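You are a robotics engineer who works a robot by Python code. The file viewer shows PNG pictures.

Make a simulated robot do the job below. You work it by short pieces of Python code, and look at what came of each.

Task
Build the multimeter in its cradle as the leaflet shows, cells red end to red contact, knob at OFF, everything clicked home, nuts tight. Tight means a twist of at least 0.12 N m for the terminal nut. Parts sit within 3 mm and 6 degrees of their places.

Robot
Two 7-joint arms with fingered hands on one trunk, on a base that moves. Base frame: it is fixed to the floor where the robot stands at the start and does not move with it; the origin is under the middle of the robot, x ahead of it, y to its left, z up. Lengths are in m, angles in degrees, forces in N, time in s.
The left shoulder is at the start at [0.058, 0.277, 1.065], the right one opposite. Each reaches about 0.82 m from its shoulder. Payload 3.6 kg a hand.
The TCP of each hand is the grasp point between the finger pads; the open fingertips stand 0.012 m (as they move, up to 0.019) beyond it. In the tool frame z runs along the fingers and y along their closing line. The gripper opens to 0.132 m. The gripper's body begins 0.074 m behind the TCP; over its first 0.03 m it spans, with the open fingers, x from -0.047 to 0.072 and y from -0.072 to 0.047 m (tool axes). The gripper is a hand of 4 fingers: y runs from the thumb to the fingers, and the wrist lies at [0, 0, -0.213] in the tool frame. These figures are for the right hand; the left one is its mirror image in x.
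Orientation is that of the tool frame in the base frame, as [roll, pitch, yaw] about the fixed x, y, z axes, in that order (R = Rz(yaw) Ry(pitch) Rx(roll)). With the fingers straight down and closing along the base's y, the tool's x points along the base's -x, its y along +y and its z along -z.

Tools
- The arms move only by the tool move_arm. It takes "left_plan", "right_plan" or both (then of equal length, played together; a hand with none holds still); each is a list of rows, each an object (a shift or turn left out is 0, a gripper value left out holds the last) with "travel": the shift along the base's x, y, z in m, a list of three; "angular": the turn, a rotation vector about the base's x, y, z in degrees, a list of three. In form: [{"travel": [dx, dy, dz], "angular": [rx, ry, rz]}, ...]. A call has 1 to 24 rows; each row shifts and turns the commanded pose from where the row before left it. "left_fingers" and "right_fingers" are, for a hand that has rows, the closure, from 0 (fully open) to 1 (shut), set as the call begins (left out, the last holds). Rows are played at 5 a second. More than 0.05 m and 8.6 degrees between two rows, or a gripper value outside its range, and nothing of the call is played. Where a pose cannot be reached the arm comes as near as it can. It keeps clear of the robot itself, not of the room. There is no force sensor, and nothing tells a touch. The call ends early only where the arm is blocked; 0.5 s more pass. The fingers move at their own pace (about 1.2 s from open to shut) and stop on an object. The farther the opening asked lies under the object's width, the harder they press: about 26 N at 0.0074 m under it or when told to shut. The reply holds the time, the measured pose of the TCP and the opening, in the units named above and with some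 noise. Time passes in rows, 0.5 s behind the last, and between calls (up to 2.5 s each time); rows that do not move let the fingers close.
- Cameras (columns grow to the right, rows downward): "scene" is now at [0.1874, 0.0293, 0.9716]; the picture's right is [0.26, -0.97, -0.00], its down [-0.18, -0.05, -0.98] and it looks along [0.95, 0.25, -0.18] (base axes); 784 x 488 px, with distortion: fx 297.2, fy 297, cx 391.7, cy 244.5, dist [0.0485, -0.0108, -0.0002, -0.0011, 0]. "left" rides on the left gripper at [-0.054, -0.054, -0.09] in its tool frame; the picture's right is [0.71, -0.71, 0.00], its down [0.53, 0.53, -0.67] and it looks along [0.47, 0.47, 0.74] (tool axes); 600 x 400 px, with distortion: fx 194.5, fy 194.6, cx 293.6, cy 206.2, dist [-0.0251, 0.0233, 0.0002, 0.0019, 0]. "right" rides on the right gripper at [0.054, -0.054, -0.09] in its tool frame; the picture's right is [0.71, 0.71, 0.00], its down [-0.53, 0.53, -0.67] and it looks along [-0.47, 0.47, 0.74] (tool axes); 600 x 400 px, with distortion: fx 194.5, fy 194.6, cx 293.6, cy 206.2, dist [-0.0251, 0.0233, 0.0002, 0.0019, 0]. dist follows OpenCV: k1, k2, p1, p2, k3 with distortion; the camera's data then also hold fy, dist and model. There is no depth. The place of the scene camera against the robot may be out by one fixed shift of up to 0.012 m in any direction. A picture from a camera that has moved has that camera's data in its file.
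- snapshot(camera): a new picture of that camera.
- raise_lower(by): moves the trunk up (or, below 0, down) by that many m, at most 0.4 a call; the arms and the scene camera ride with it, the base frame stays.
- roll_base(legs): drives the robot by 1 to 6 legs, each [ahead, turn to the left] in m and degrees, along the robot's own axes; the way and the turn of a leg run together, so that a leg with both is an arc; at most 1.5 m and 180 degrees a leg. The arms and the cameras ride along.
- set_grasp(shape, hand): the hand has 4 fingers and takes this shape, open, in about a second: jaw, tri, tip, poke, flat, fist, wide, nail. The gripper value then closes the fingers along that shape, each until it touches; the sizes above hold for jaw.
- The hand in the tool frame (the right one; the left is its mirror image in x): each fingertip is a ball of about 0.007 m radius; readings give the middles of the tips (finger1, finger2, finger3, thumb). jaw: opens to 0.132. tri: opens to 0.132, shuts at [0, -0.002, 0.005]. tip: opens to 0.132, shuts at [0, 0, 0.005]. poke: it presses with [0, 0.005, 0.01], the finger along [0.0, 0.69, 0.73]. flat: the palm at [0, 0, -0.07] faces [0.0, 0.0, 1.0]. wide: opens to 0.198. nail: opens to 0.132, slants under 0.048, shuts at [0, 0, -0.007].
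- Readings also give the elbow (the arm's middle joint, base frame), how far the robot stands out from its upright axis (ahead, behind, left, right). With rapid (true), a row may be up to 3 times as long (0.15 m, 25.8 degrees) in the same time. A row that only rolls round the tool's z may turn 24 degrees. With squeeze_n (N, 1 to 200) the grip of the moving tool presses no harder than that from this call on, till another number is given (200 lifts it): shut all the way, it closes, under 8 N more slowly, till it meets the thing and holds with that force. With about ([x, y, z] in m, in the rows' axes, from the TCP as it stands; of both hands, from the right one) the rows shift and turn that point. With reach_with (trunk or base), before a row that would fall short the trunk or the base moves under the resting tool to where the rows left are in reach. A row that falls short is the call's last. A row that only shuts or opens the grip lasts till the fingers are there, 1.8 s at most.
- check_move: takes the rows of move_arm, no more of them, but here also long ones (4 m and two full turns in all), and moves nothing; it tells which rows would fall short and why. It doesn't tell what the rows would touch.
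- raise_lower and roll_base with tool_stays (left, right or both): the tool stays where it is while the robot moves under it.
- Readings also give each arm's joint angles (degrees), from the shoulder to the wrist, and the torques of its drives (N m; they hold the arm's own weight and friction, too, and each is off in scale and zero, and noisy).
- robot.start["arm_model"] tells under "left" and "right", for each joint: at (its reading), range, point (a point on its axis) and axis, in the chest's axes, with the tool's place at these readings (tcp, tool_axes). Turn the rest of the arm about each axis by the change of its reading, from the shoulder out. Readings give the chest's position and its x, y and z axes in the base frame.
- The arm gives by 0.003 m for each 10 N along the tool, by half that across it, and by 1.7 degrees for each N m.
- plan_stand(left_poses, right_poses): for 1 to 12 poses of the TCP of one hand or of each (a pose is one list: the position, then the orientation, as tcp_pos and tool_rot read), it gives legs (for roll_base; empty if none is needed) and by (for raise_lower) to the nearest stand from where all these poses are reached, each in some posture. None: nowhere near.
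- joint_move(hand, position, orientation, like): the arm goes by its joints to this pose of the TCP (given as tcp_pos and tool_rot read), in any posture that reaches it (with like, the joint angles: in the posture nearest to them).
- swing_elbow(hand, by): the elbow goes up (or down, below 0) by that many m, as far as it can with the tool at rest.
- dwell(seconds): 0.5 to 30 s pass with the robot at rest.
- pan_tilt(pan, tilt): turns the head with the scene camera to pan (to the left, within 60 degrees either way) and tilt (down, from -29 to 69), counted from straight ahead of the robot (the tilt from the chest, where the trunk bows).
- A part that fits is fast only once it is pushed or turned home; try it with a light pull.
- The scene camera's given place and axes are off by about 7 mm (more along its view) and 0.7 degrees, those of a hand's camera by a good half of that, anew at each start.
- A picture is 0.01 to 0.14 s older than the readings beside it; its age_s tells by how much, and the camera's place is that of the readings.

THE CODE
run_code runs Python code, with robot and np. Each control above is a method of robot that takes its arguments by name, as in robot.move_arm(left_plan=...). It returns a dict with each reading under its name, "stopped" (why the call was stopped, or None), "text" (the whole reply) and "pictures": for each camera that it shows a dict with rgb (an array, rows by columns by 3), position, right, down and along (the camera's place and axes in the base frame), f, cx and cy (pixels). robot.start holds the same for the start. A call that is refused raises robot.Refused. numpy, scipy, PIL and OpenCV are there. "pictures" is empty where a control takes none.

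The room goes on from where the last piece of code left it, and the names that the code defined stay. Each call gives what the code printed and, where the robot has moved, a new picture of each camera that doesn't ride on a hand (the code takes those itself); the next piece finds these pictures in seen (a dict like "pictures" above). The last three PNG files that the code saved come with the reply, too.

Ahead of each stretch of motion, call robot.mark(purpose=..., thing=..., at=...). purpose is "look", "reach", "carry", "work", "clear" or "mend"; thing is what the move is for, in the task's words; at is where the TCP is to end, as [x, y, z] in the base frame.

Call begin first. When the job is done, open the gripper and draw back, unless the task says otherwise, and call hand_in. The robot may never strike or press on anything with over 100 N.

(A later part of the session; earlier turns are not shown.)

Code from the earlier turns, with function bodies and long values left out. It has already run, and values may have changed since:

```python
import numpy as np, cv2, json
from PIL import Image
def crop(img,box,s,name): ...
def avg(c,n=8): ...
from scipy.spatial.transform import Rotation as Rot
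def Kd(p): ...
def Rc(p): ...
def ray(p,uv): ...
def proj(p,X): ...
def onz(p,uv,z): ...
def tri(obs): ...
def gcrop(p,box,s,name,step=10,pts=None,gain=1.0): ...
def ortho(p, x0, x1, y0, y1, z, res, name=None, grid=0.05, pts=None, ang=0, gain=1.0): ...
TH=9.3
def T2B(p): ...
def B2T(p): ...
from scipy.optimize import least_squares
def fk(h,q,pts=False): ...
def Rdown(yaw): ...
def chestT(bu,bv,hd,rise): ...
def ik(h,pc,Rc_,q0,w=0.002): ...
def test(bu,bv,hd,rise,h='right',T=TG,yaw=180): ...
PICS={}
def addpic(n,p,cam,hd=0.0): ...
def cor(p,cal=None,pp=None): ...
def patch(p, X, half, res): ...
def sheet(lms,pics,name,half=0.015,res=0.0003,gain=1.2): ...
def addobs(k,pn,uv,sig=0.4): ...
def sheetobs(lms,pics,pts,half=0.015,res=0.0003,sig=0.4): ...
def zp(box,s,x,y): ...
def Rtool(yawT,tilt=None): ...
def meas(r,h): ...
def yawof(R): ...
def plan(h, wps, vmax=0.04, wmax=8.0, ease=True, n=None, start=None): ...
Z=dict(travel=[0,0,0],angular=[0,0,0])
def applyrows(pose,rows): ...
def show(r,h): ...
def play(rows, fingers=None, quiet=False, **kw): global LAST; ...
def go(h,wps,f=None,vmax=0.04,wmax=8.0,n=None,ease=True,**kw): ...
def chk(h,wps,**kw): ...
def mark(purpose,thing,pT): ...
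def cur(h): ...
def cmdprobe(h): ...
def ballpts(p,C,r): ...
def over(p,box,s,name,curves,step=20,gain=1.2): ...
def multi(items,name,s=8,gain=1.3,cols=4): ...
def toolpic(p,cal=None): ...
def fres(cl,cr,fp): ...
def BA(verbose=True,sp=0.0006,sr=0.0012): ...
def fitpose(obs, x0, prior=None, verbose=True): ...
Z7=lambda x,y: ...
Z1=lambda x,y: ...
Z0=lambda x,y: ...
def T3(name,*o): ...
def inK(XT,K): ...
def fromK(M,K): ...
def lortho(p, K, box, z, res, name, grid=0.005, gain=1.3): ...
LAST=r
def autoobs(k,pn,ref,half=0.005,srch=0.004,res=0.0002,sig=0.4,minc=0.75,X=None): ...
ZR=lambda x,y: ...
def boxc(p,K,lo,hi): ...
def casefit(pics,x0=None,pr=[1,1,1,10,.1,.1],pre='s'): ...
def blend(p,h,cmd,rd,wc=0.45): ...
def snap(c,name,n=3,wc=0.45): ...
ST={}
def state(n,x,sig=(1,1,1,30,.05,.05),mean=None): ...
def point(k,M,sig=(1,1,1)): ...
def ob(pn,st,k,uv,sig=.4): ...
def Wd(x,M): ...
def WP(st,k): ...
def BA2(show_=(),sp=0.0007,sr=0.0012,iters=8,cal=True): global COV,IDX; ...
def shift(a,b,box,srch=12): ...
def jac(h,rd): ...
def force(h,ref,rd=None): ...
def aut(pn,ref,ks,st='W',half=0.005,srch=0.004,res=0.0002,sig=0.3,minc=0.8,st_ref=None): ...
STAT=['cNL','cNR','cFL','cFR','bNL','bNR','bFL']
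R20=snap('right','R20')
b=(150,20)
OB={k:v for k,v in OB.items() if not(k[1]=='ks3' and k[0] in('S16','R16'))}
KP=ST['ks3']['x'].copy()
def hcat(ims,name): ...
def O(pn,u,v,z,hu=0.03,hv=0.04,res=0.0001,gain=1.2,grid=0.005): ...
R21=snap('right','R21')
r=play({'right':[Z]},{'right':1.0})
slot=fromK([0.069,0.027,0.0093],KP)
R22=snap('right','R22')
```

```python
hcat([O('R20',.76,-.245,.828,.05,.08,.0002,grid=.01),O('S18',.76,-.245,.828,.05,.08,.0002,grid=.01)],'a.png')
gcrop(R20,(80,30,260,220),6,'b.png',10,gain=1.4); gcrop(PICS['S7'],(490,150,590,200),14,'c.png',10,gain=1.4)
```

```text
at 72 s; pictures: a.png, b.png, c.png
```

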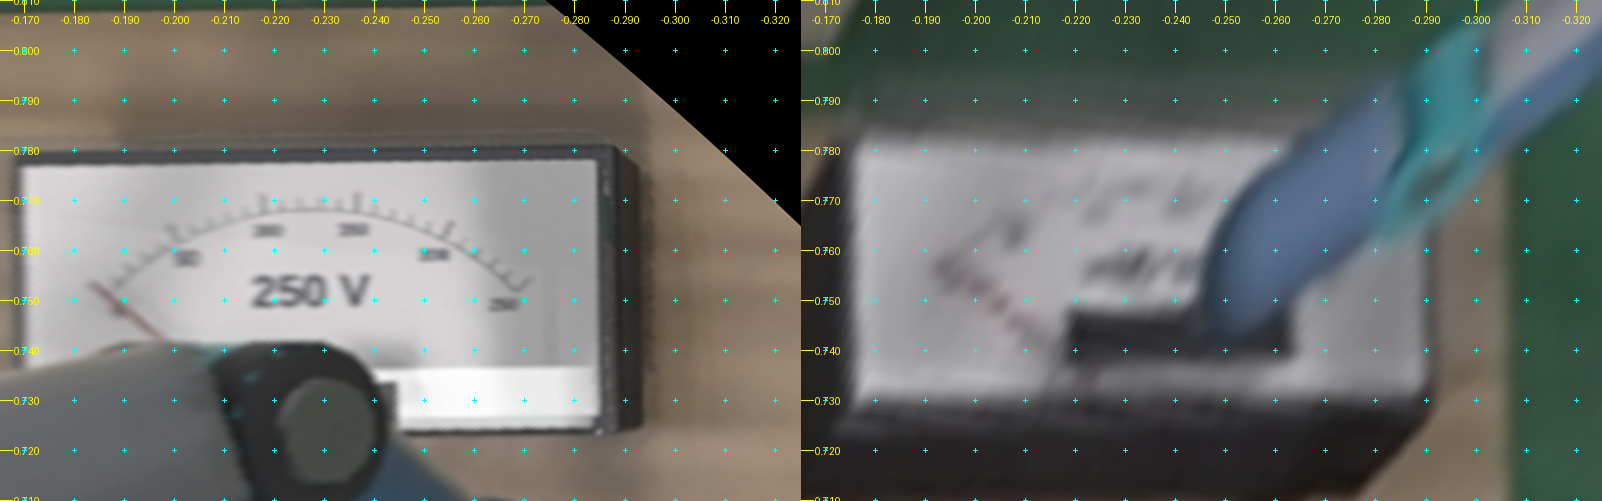

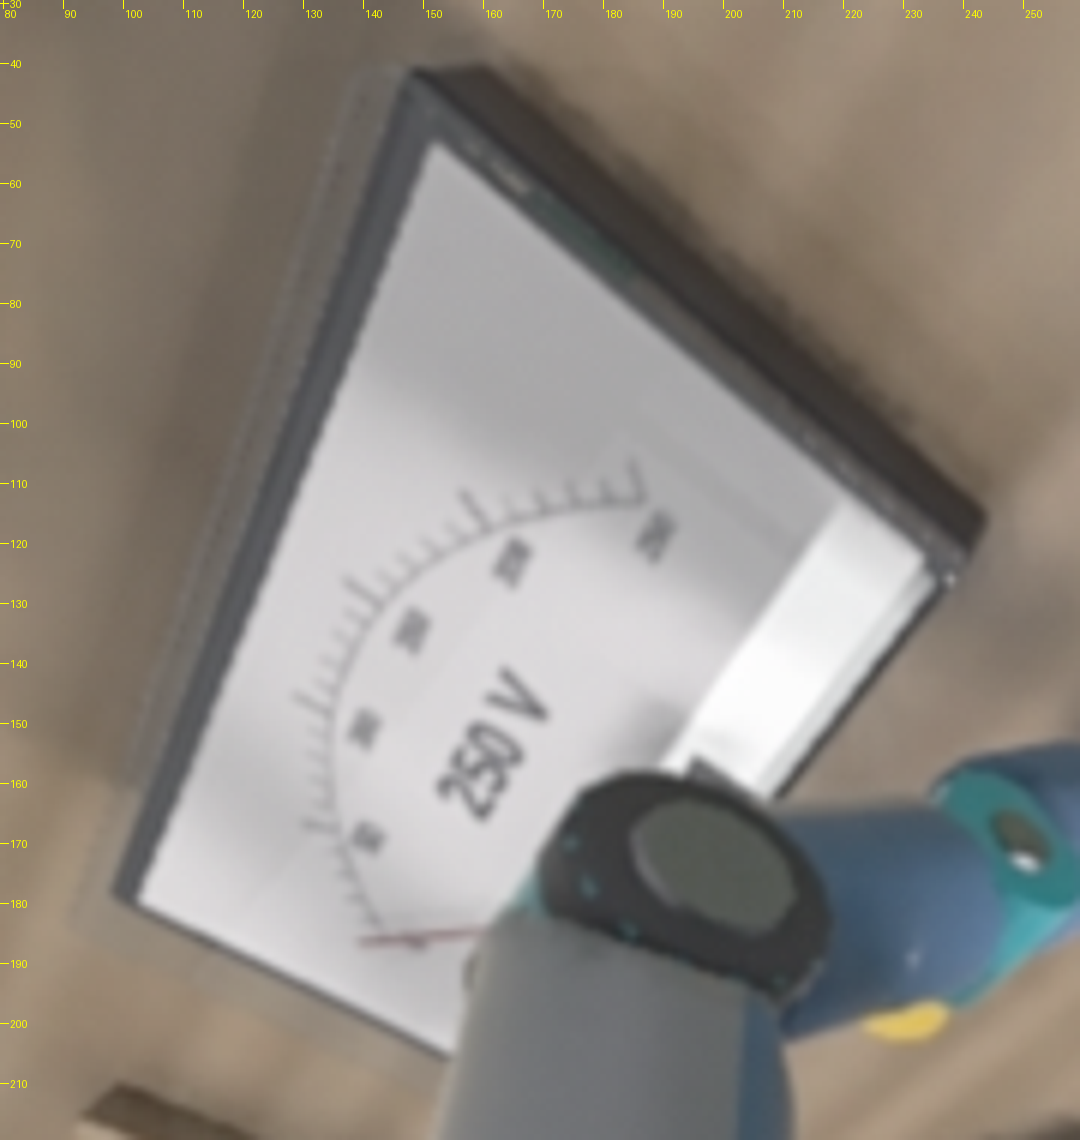

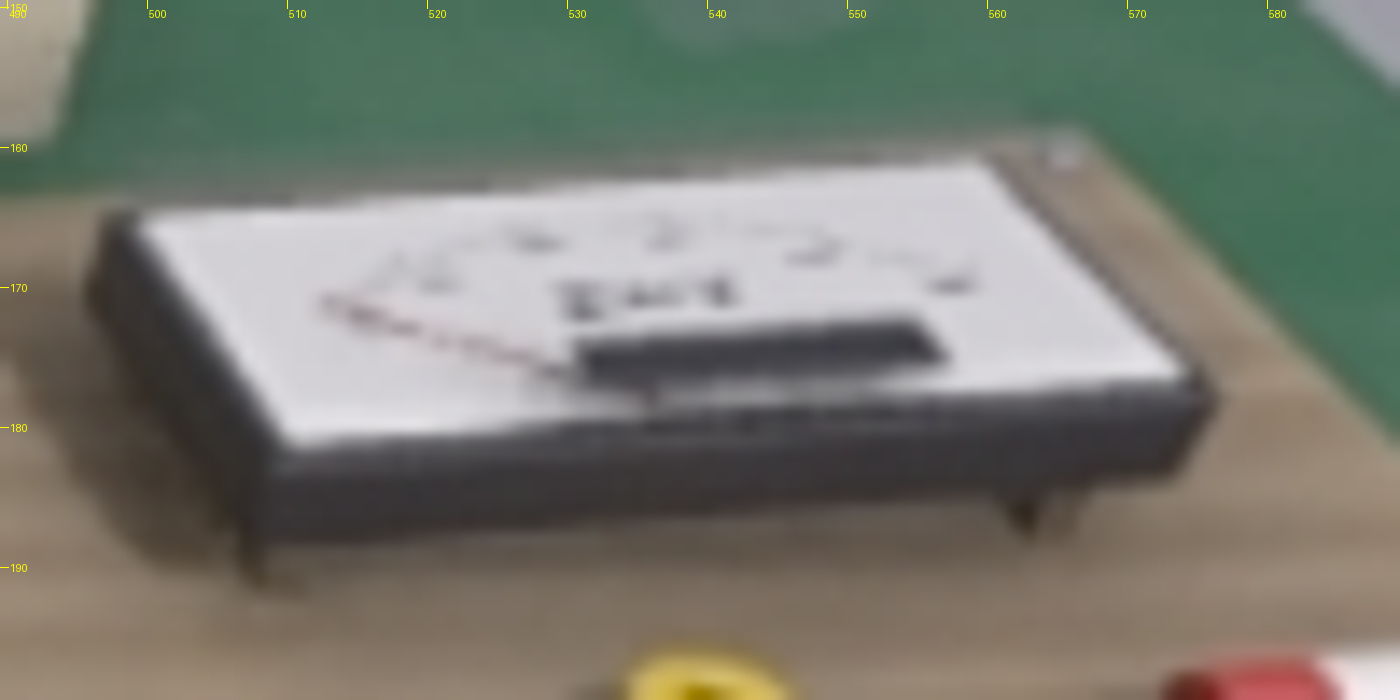

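```python
mark('mend','cell',[0.6925,-0.2975,0.8185])
go('right',[([0.6928,-0.2975,0.845],Rtool(271.2))],f=0.825,n=4,quiet=True); ref=LAST; print(LAST['right_fingertips'],LAST['right_opening'])
go('right',[([0.6928,-0.2975,0.8185],None)],vmax=0.008,ease=False); force('right',ref); print(LAST['right_fingertips'])
R23=snap('right','R23',wc=.2)
hcat([gcrop(R23,(200,100,400,280),4,'tmp.jpg',20,gain=1.2),O('R23',.69,-.29,.814)],'a.png')
```

```text
[[0.096, 0.0, -0.009], [0.0002, 0.0179, 0.0044], [-0.0931, 0.0008, -0.0067], [0.0006, -0.018, 0.0053]] 0.0234
t74.0 right T[ 0.6912 -0.2981  0.8188] yaw -88.5 err mm [-1.6 -0.6  0.3] deg [-0.01  0.3   0.3 ] open 0.0235 stop None
   q [34.8, 85.4, -75.3, 95.7, 83.6, -47.9, -135.2] tq [5.91, 11.36, 5.27, 1.2, -0.15, 0.11, 0.3]
   force by hand N [-1.4  0.1  1.7] Nm [-0.09 -0.06 -0.  ]
[[0.096, 0.0, -0.009], [0.0002, 0.0179, 0.0044], [-0.0931, 0.0008, -0.0067], [0.0006, -0.018, 0.0053]]
at 74 s; pictures: scene, a.png
```

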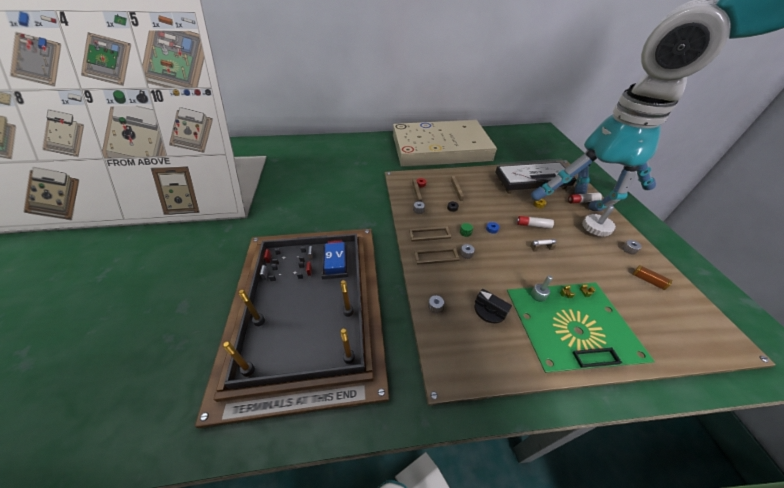

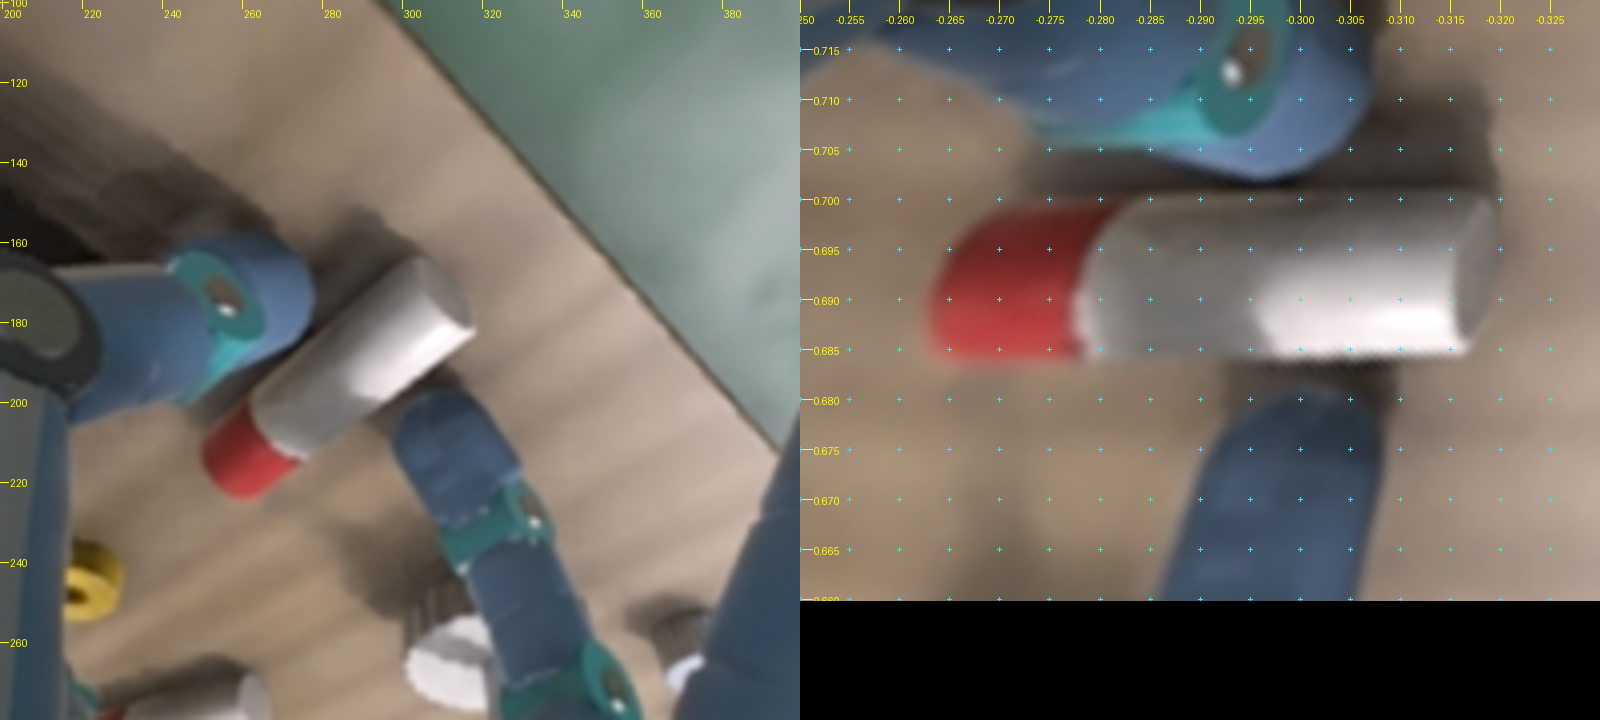

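```python
ref=LAST
go('right',[([0.6932,-0.2975,0.8165],None)],n=1); force('right',ref); print(LAST['right_fingertips'])
R24=snap('right','R24',wc=.0)
print('cell',shift(R23,R24,(250,200,280,226)),shift(R23,R24,(295,160,320,190)),'yellow',shift(R23,R24,(216,238,232,256)))
```

```text
t74.6 right T[ 0.6913 -0.298   0.8183] yaw -88.7 err mm [-1.9 -0.5  1.8] deg [-0.   0.1  0.1] open 0.0248 stop None
   q [34.8, 85.2, -75.2, 95.6, 83.5, -47.9, -135.1] tq [5.25, 10.41, 4.93, 1.2, -0.06, 0.44, 0.29]
   force by hand N [ 0.7  0.7 -3.5] Nm [ 0.1 -0.  -0. ]
[[0.096, 0.0, -0.009], [0.0002, 0.0179, 0.0044], [-0.0931, 0.0008, -0.0067], [0.0006, -0.018, 0.0053]]
cell (array([0.63, 0.87]), 0.99) (array([0.18, 0.9 ]), 1.0) yellow (array([0.27, 0.76]), 0.97)
at 75 s; pictures: scene
```

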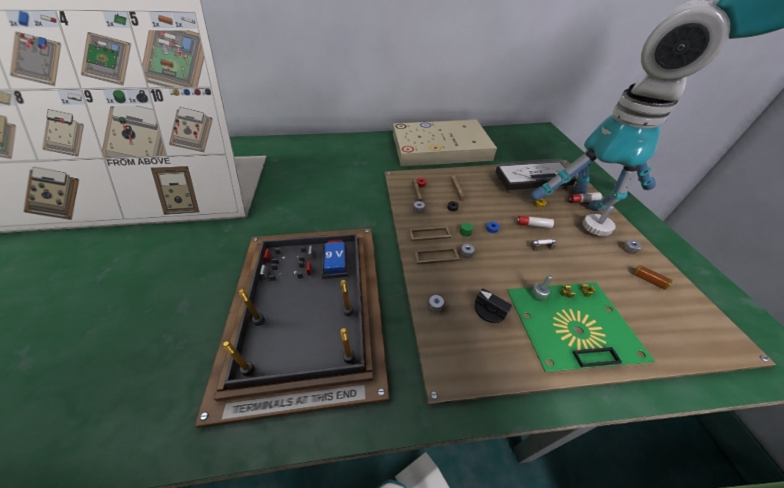

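```python
r=play({'right':[Z]},{'right':1.0},squeeze_n=7); print(r['right_fingertips'])
R25=snap('right','R25',wc=0)
mark('carry','cell',[slot[0],slot[1],0.826])
go('right',[([0.6925,-0.2975,0.85],None)],vmax=0.008,ease=False)
R26=snap('right','R26'); print(LAST['right_fingertips'])
hcat([gcrop(p,(200,100,400,280),4,'tmp.jpg',20,gain=1.2) for p in(R25,R26)],'a.png')
```

```text
t75.3 right T[ 0.6914 -0.2977  0.8193] yaw -88.7 err mm [-1.8 -0.2  2.8] deg [-0.   0.1  0.1] open 0.0096 stop None
   q [34.9, 85.3, -75.2, 95.6, 83.5, -48.0, -135.1] tq [4.87, 9.93, 4.43, 1.02, -0.08, 0.3, 0.24]
[[0.096, 0.0, -0.009], [-0.0009, 0.0123, 0.006], [-0.0931, 0.0008, -0.0067], [0.0008, -0.0122, 0.0062]]
t76.7 right T[ 0.6908 -0.2967  0.8514] yaw -88.6 err mm [-1.7  0.8  1.4] deg [-0.   0.2  0.2] open 0.0115 stop None
   q [36.2, 89.5, -73.7, 100.1, 85.3, -50.5, -134.8] tq [5.8, 11.16, 5.8, 0.52, -0.05, 0.21, 0.2]
[[0.0788, 0.0002, 0.0023], [0.0004, 0.0114, 0.0051], [-0.0816, -0.0002, 0.0007], [0.0002, -0.0108, 0.0047]]
at 77 s; pictures: scene, a.png
```

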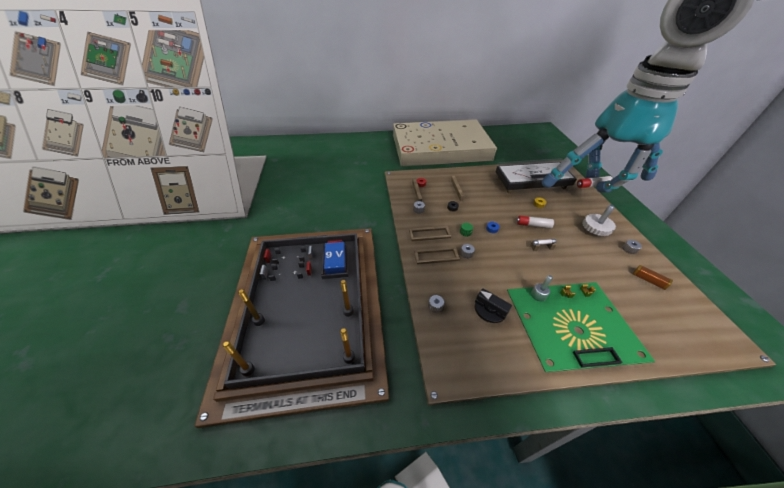

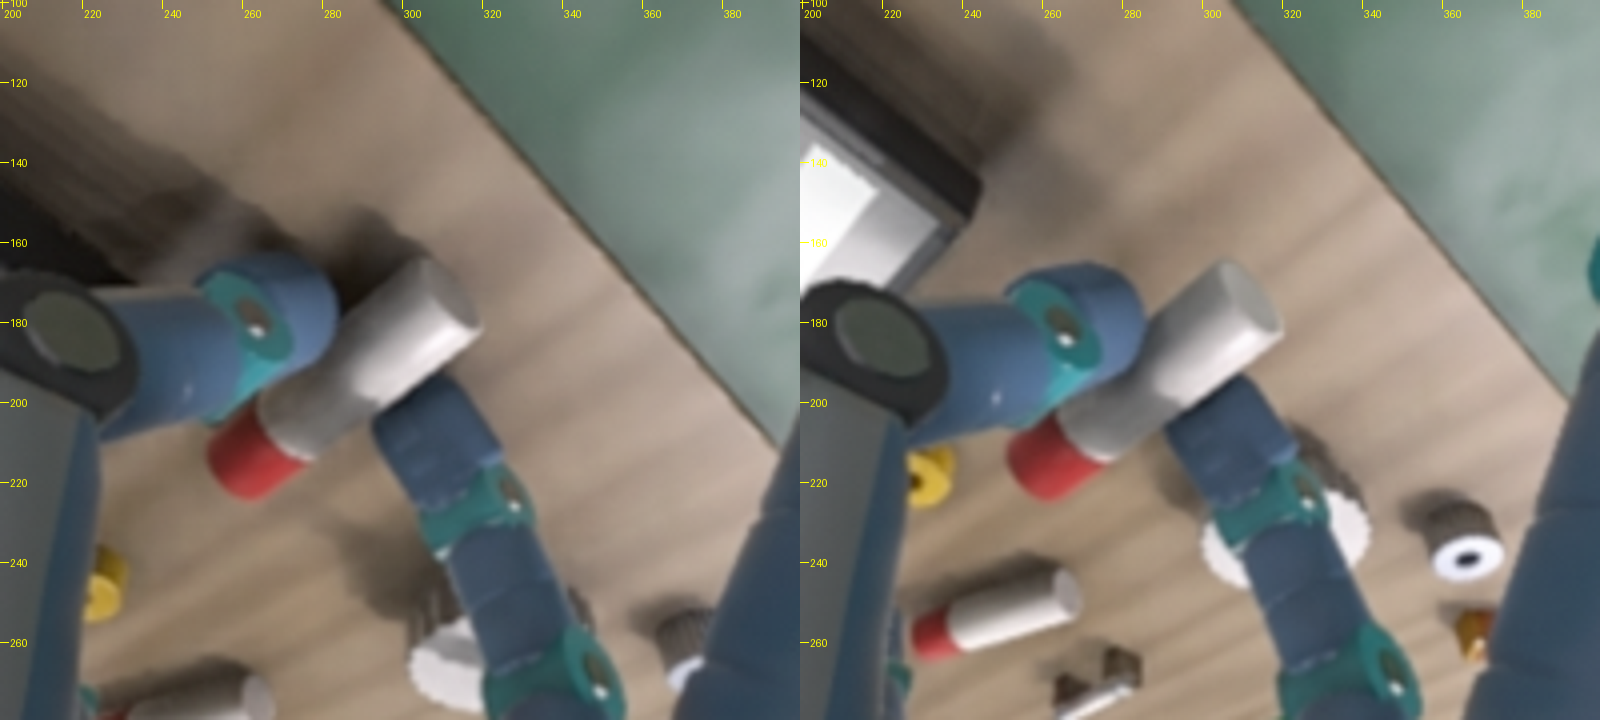

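```python
go('right',[([0.685,-0.24,0.885],None),([0.63,0.08,0.89],None),([slot[0]+0.001,slot[1]-0.0055,0.847],Rtool(270.6))])
R27=snap('right','R27'); S20=snap('scene','S20'); print(LAST['right_fingertips'])
print(shift(R26,R27,(250,200,280,226)))
gcrop(R27,(130,60,450,300),4.5,'a.png',20,gain=1.4); gcrop(S20,(200,170,400,340),7,'b.png',10,gain=1.5)
```

```text
t80.2 right T[0.6051 0.1745 0.8478] yaw -89.1 err mm [-3.6  0.3  0.8] deg [ 0.3 -0.1  0.3] open 0.0115 stop None
   q [63.6, 22.8, -75.9, 78.6, 67.7, -78.4, -87.3] tq [12.3, 4.17, 6.09, 2.54, -0.2, 0.28, 0.33]
[[0.076, -0.0004, 0.0033], [0.0004, 0.0114, 0.0051], [-0.0789, -0.0001, 0.0035], [0.0002, -0.0108, 0.0047]]
(array([ -4.92, -19.81]), 0.53)
at 80 s; pictures: scene, a.png, b.png
```

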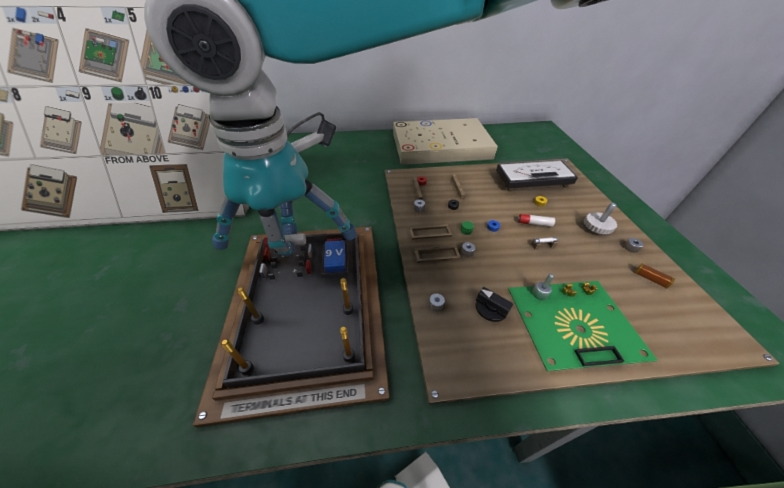

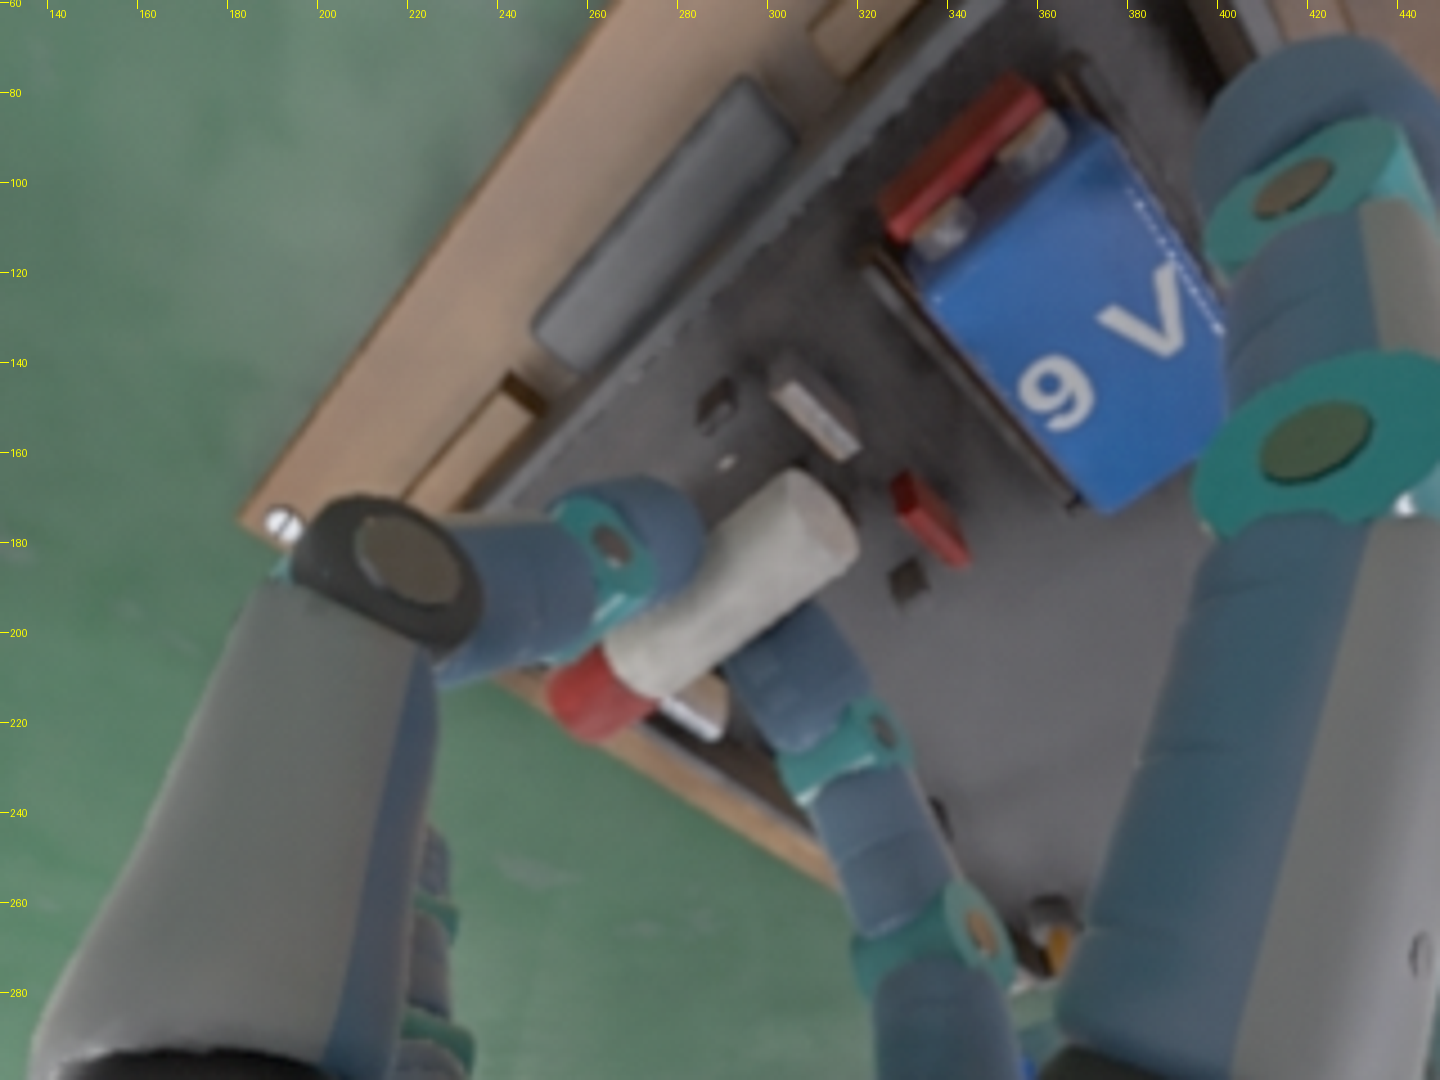

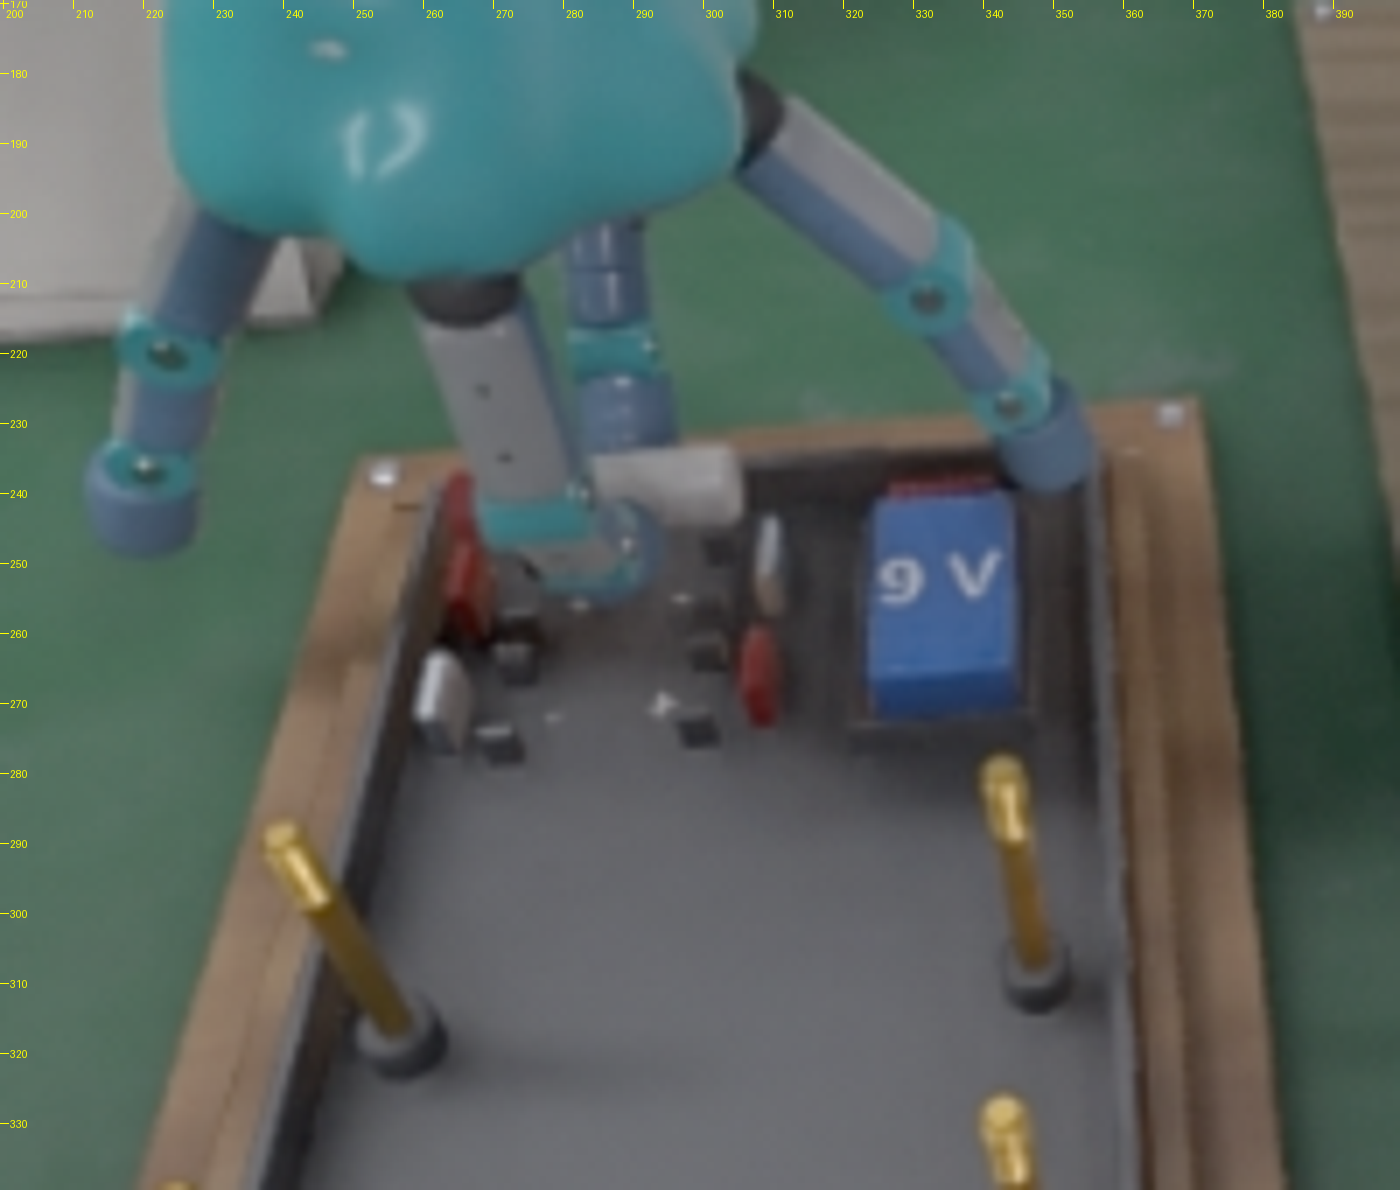

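```python
def cylc(p,x,r,xs):
    # curves of a cylinder along the x axis of pose x
    t=np.linspace(0,2*np.pi,33); C=[proj(p,Wd(x,np.c_[a+0*t,r*np.cos(t),r*np.sin(t)])) for a in xs]
    cam=Rot.from_euler('xyz',[x[4],x[5],x[3]],degrees=True).inv().apply(B2T(p['position'])-x[:3]); a0=np.arctan2(cam[2],cam[1]); da=np.arccos(r/np.hypot(cam[1],cam[2]))
    for a in(a0+da,a0-da): C.append(proj(p,Wd(x,[[xs[0],r*np.cos(a),r*np.sin(a)],[xs[-1],r*np.cos(a),r*np.sin(a)]])))
    return C
def cdist(C,uv):
    best=1e9
    for c in C:
        a,b=c[:-1],c[1:]; d=b-a; t=np.clip(((uv-a)*d).sum(1)/(d*d).sum(1),0,1); v=uv-(a+t[:,None]*d); n=np.linalg.norm(v,axis=1); i=n.argmin()
        if n[i]<abs(best): best=n[i]*np.sign(d[i,0]*v[i,1]-d[i,1]*v[i,0])
    return best
def fitcurves(fn,obs,x0,pr):
    # obs: (pic name, curve indices, uv, sigma)
    x0=np.array(x0,float); P={n:cor(n) for n in {o[0] for o in obs}}
    def f(x):
        C={n:fn(P[n],x) for n in P}; return np.r_[[cdist([C[n][i] for i in np.atleast_1d(ci)],np.array(uv))/s for n,ci,uv,s in obs],(x-x0)/pr]
    s=least_squares(f,x0,x_scale=np.minimum(pr,[.001]*3+[1]*3+[.001]*(len(x0)-6)),diff_step=None); sd=np.sqrt(np.diag(np.linalg.inv(s.jac.T@s.jac)))
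    print('fit',s.x[:3],s.x[3:6].round(2),s.x[6:],'+-',(sd[:3]*1000).round(1),sd[3:6].round(1),'res',s.fun[:len(obs)].round(1)); return s.x
state('ks4',KP)
print(aut('S20','S18',STAT),aut('S20','S18',['p+1','p-1','A','B','C','D'],'ks4',st_ref='ks3',half=.004))
b=(130,60); ob('R27','W','cFL',zp(b,4.5,284,524),.4); ob('R27','ks4','p-2',zp(b,4.5,727,462),.4)
# tops of the contacts as further marks of the case
for k,M in dict(ctS=(.069,-.001,.014),ctR=(.041,-.001,.014),ctS2=(.041,.055,.014)).items(): point(k,M,(.002,.002,.003))
ob('R27','ks4','ctS',zp(b,4.5,817,420),.5); ob('R27','ks4','ctR',zp(b,4.5,934,537),.6); ob('S20','ks4','ctS',zp((200,170),7,770,545),.5); ob('S20','ks4','ctS2',zp((200,170),7,431,685),.5)
ob('L4','kt','ctS',zp((140,100),6,1184,556),.4);ob('L4','kt','ctS2',zp((140,100),6,1385,225),.4);ob('L4','kt','ctR',zp((140,100),6,1083,459),.6)
ob('R19','ks3','ctS',zp((150,20),4,607,647),.4);ob('R19','ks3','ctS2',zp((150,20),4,832,714),.4);ob('R19','ks3','ctR',zp((150,20),4,697,579),.6)
BA2(['R27','S20','ks4','ctS','ctR','ctS2']); KP=ST['ks4']['x'].copy()
cellf=lambda p,x:cylc(p,x,0.00725,[-.025,.0105,.0238])
z=lambda x,y:zp(b,4.5,x,y); s_=lambda x,y:zp((200,170),7,x,y)
o=[('R27',0,z(797,467),.6),('R27',0,z(859,545),.6),('R27',0,z(838,492),.6),('R27',[3,4],z(735,511),.6),('R27',[3,4],z(800,603),.6),('R27',[3,4],z(700,671),.6),('R27',1,z(606,660),.6),('R27',1,z(640,696),.6),('R27',2,z(549,700),.6),('R27',2,z(585,741),.6),
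('S20',0,s_(742,490),.5),('S20',[3,4],s_(690,447),.5),('S20',[3,4],s_(700,524),.5)]
xc=fitcurves(cellf,o,[*(cur('right')+[-.001,.0055,-.005]),90.6,0,0],np.array([.003,.003,.0015,3,.01,3]))
print(inK(xc[:3],KP))
over(R27,(220,120,370,250),8,'a.png',cellf(cor('R27'),xc)+cellf(cor('R27'),[*fromK([.069,.027,.0093],KP),KP[3]+90,0,0]),10,gain=1.5)
over(S20,(250,220,330,280),14,'b.png',cellf(cor('S20'),xc)+cellf(cor('S20'),[*fromK([.069,.027,.0093],KP),KP[3]+90,0,0]),10,gain=1.5)
```

```text
{'cNL': [-0.1, -0.1], 'cNR': [-0.1, -0.2], 'cFL': [-0.0, -0.3], 'cFR': [0.4, -0.3], 'bNL': [-0.2, -0.3], 'bNR': [-0.2, -0.4], 'bFL': [0.2, -0.3]} {'p+1': [-0.1, -0.3], 'p-1': [-0.4, 0.1], 'A': [-0.4, -0.3], 'B': [-0.1, -0.5], 'C': [-0.0, -0.1], 'D': [-0.3, -0.2]}
R27 W {'cFL': [0.0, 0.0]}
R27 ks4 {'p-2': [-0.2, -0.1], 'ctS': [0.4, 0.2], 'ctR': [0.1, 0.3]}
   pp [-0.01  0.02  0.01] [-0.4 -0.1  0.2]
S20 W rms 0.08
S20 ks4 {'p+1': [-0.1, 0.1], 'p-1': [0.2, -0.2], 'A': [-0.1, -0.2], 'B': [-0.2, 0.1], 'C': [0.1, 0.1], 'D': [0.1, -0.1], 'ctS': [-0.3, 0.2], 'ctS2': [-0.1, -0.0]}
   pp [-0.01  0.    0.  ] [ 0.2  0.3 -0.2]
state ks4 [0.5392 0.1521 0.8102] [ 0.69 -0.02  0.04] +- [0.4 0.3 0.9] [0.15 0.05 0.05]
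point ctS [ 0.0688 -0.0012  0.0138] +- [0.3 0.3 0.5]
point ctR [ 0.0411 -0.0008  0.0135] +- [0.4 0.4 0.6]
point ctS2 [0.0409 0.0555 0.0139] +- [0.4 0.3 0.6]
fit [0.6062 0.1789 0.8426] [90.57 -0.    1.36] [] +- [0.3 0.2 0.3] [1.  0.  0.9] res [ 0.4  0.7 -1.9  0.1 -0.5  0.8 -0.4 -0.5  0.6 -0.5  0.6 -0.2  0.2]
[0.0673 0.026  0.0324]
at 80 s; pictures: a.png, b.png
```

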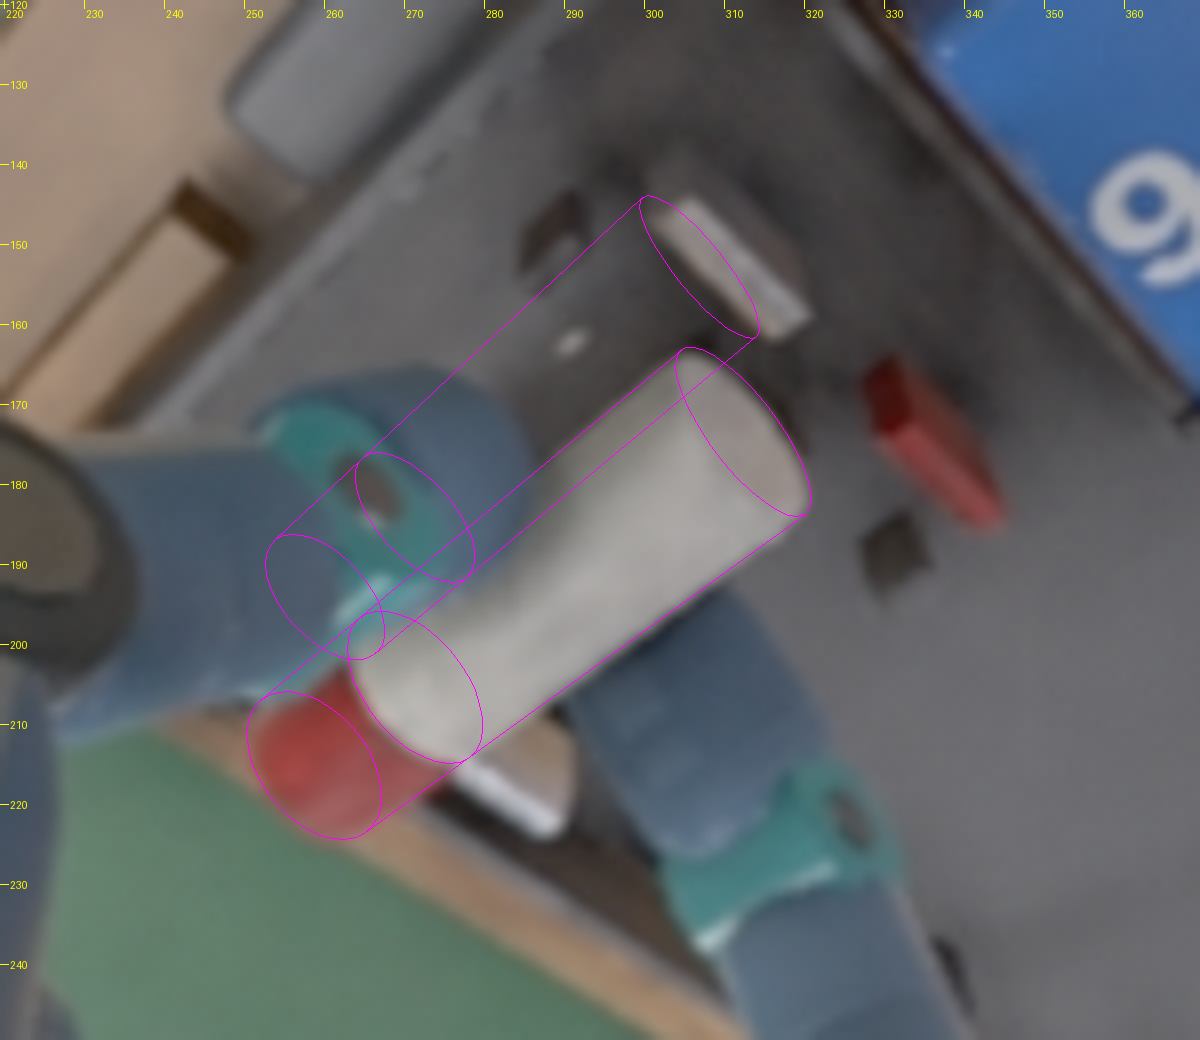

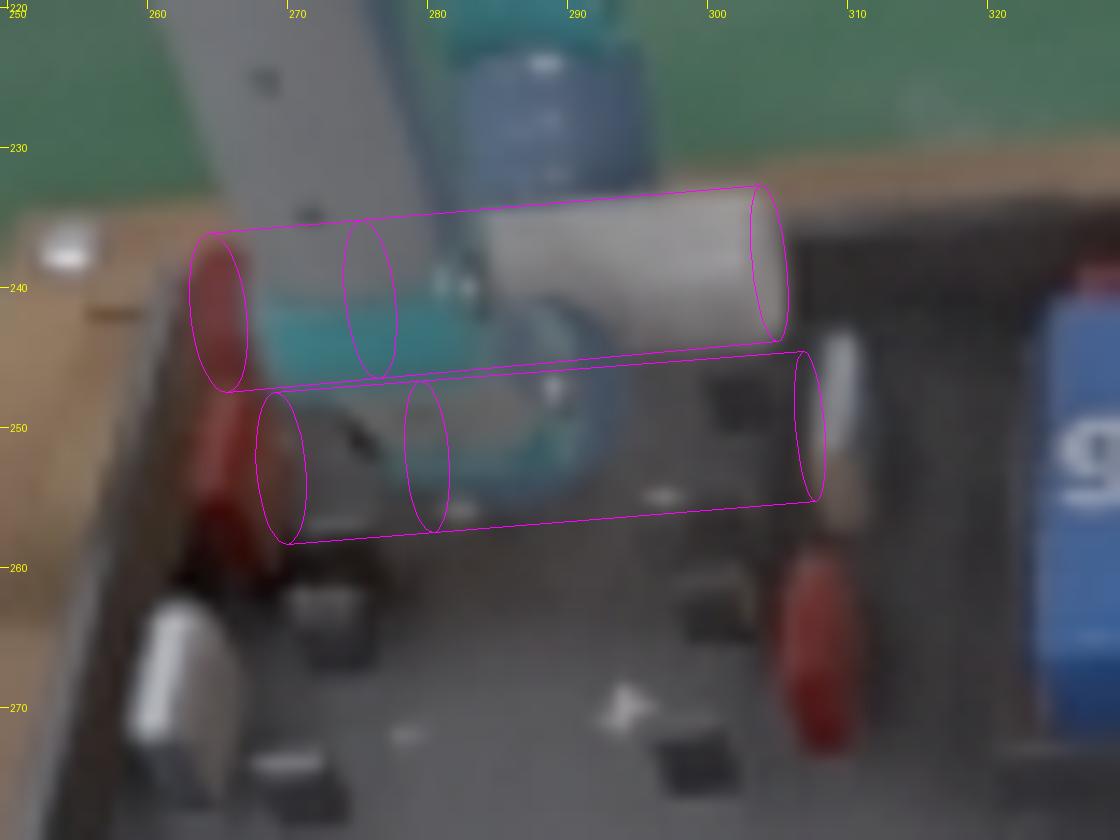

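```python
print(cmdprobe('right').mean(0)); ref=LAST
c=cur('right')+[.0017,.0012,0]
go('right',[(c+[0,0,-.009],None),(c+[0,0,-.0231],None)],vmax=0.004,ease=False); force('right',ref); print(LAST['right_fingertips'])
R28=snap('right','R28',wc=0); S21=snap('scene','S21')
print('cell',shift(R27,R28,(290,165,318,195),6))
sl=[*fromK([.069,.027,.0093],KP),KP[3]+90,0,0]
over(R28,(200,100,420,260),7,'a.png',cellf(cor('R28'),sl),10,gain=1.5); over(S21,(240,210,370,290),10,'b.png',cellf(cor('S21'),sl),10,gain=1.5)
```

```text
[-1.0579  0.1179  0.35  ]
t81.9 right T[0.6086 0.174  0.8255] yaw -89.1 err mm [-1.8 -1.4  1.6] deg [ 0.2 -0.2  0.3] open 0.0114 stop None
   q [62.1, 20.9, -76.8, 74.4, 66.6, -76.2, -89.2] tq [12.52, 3.39, 5.59, 1.53, -0.37, 0.32, 0.23]
   force by hand N [ 1.   1.  -2.1] Nm [-0.14  0.03  0.09]
[[0.0769, -0.0003, 0.0037], [-0.0002, 0.012, 0.0044], [-0.0789, -0.0001, 0.0035], [0.0002, -0.0108, 0.0047]]
cell (array([-5.16,  4.9 ]), 0.91)
at 82 s; pictures: scene, a.png, b.png
```

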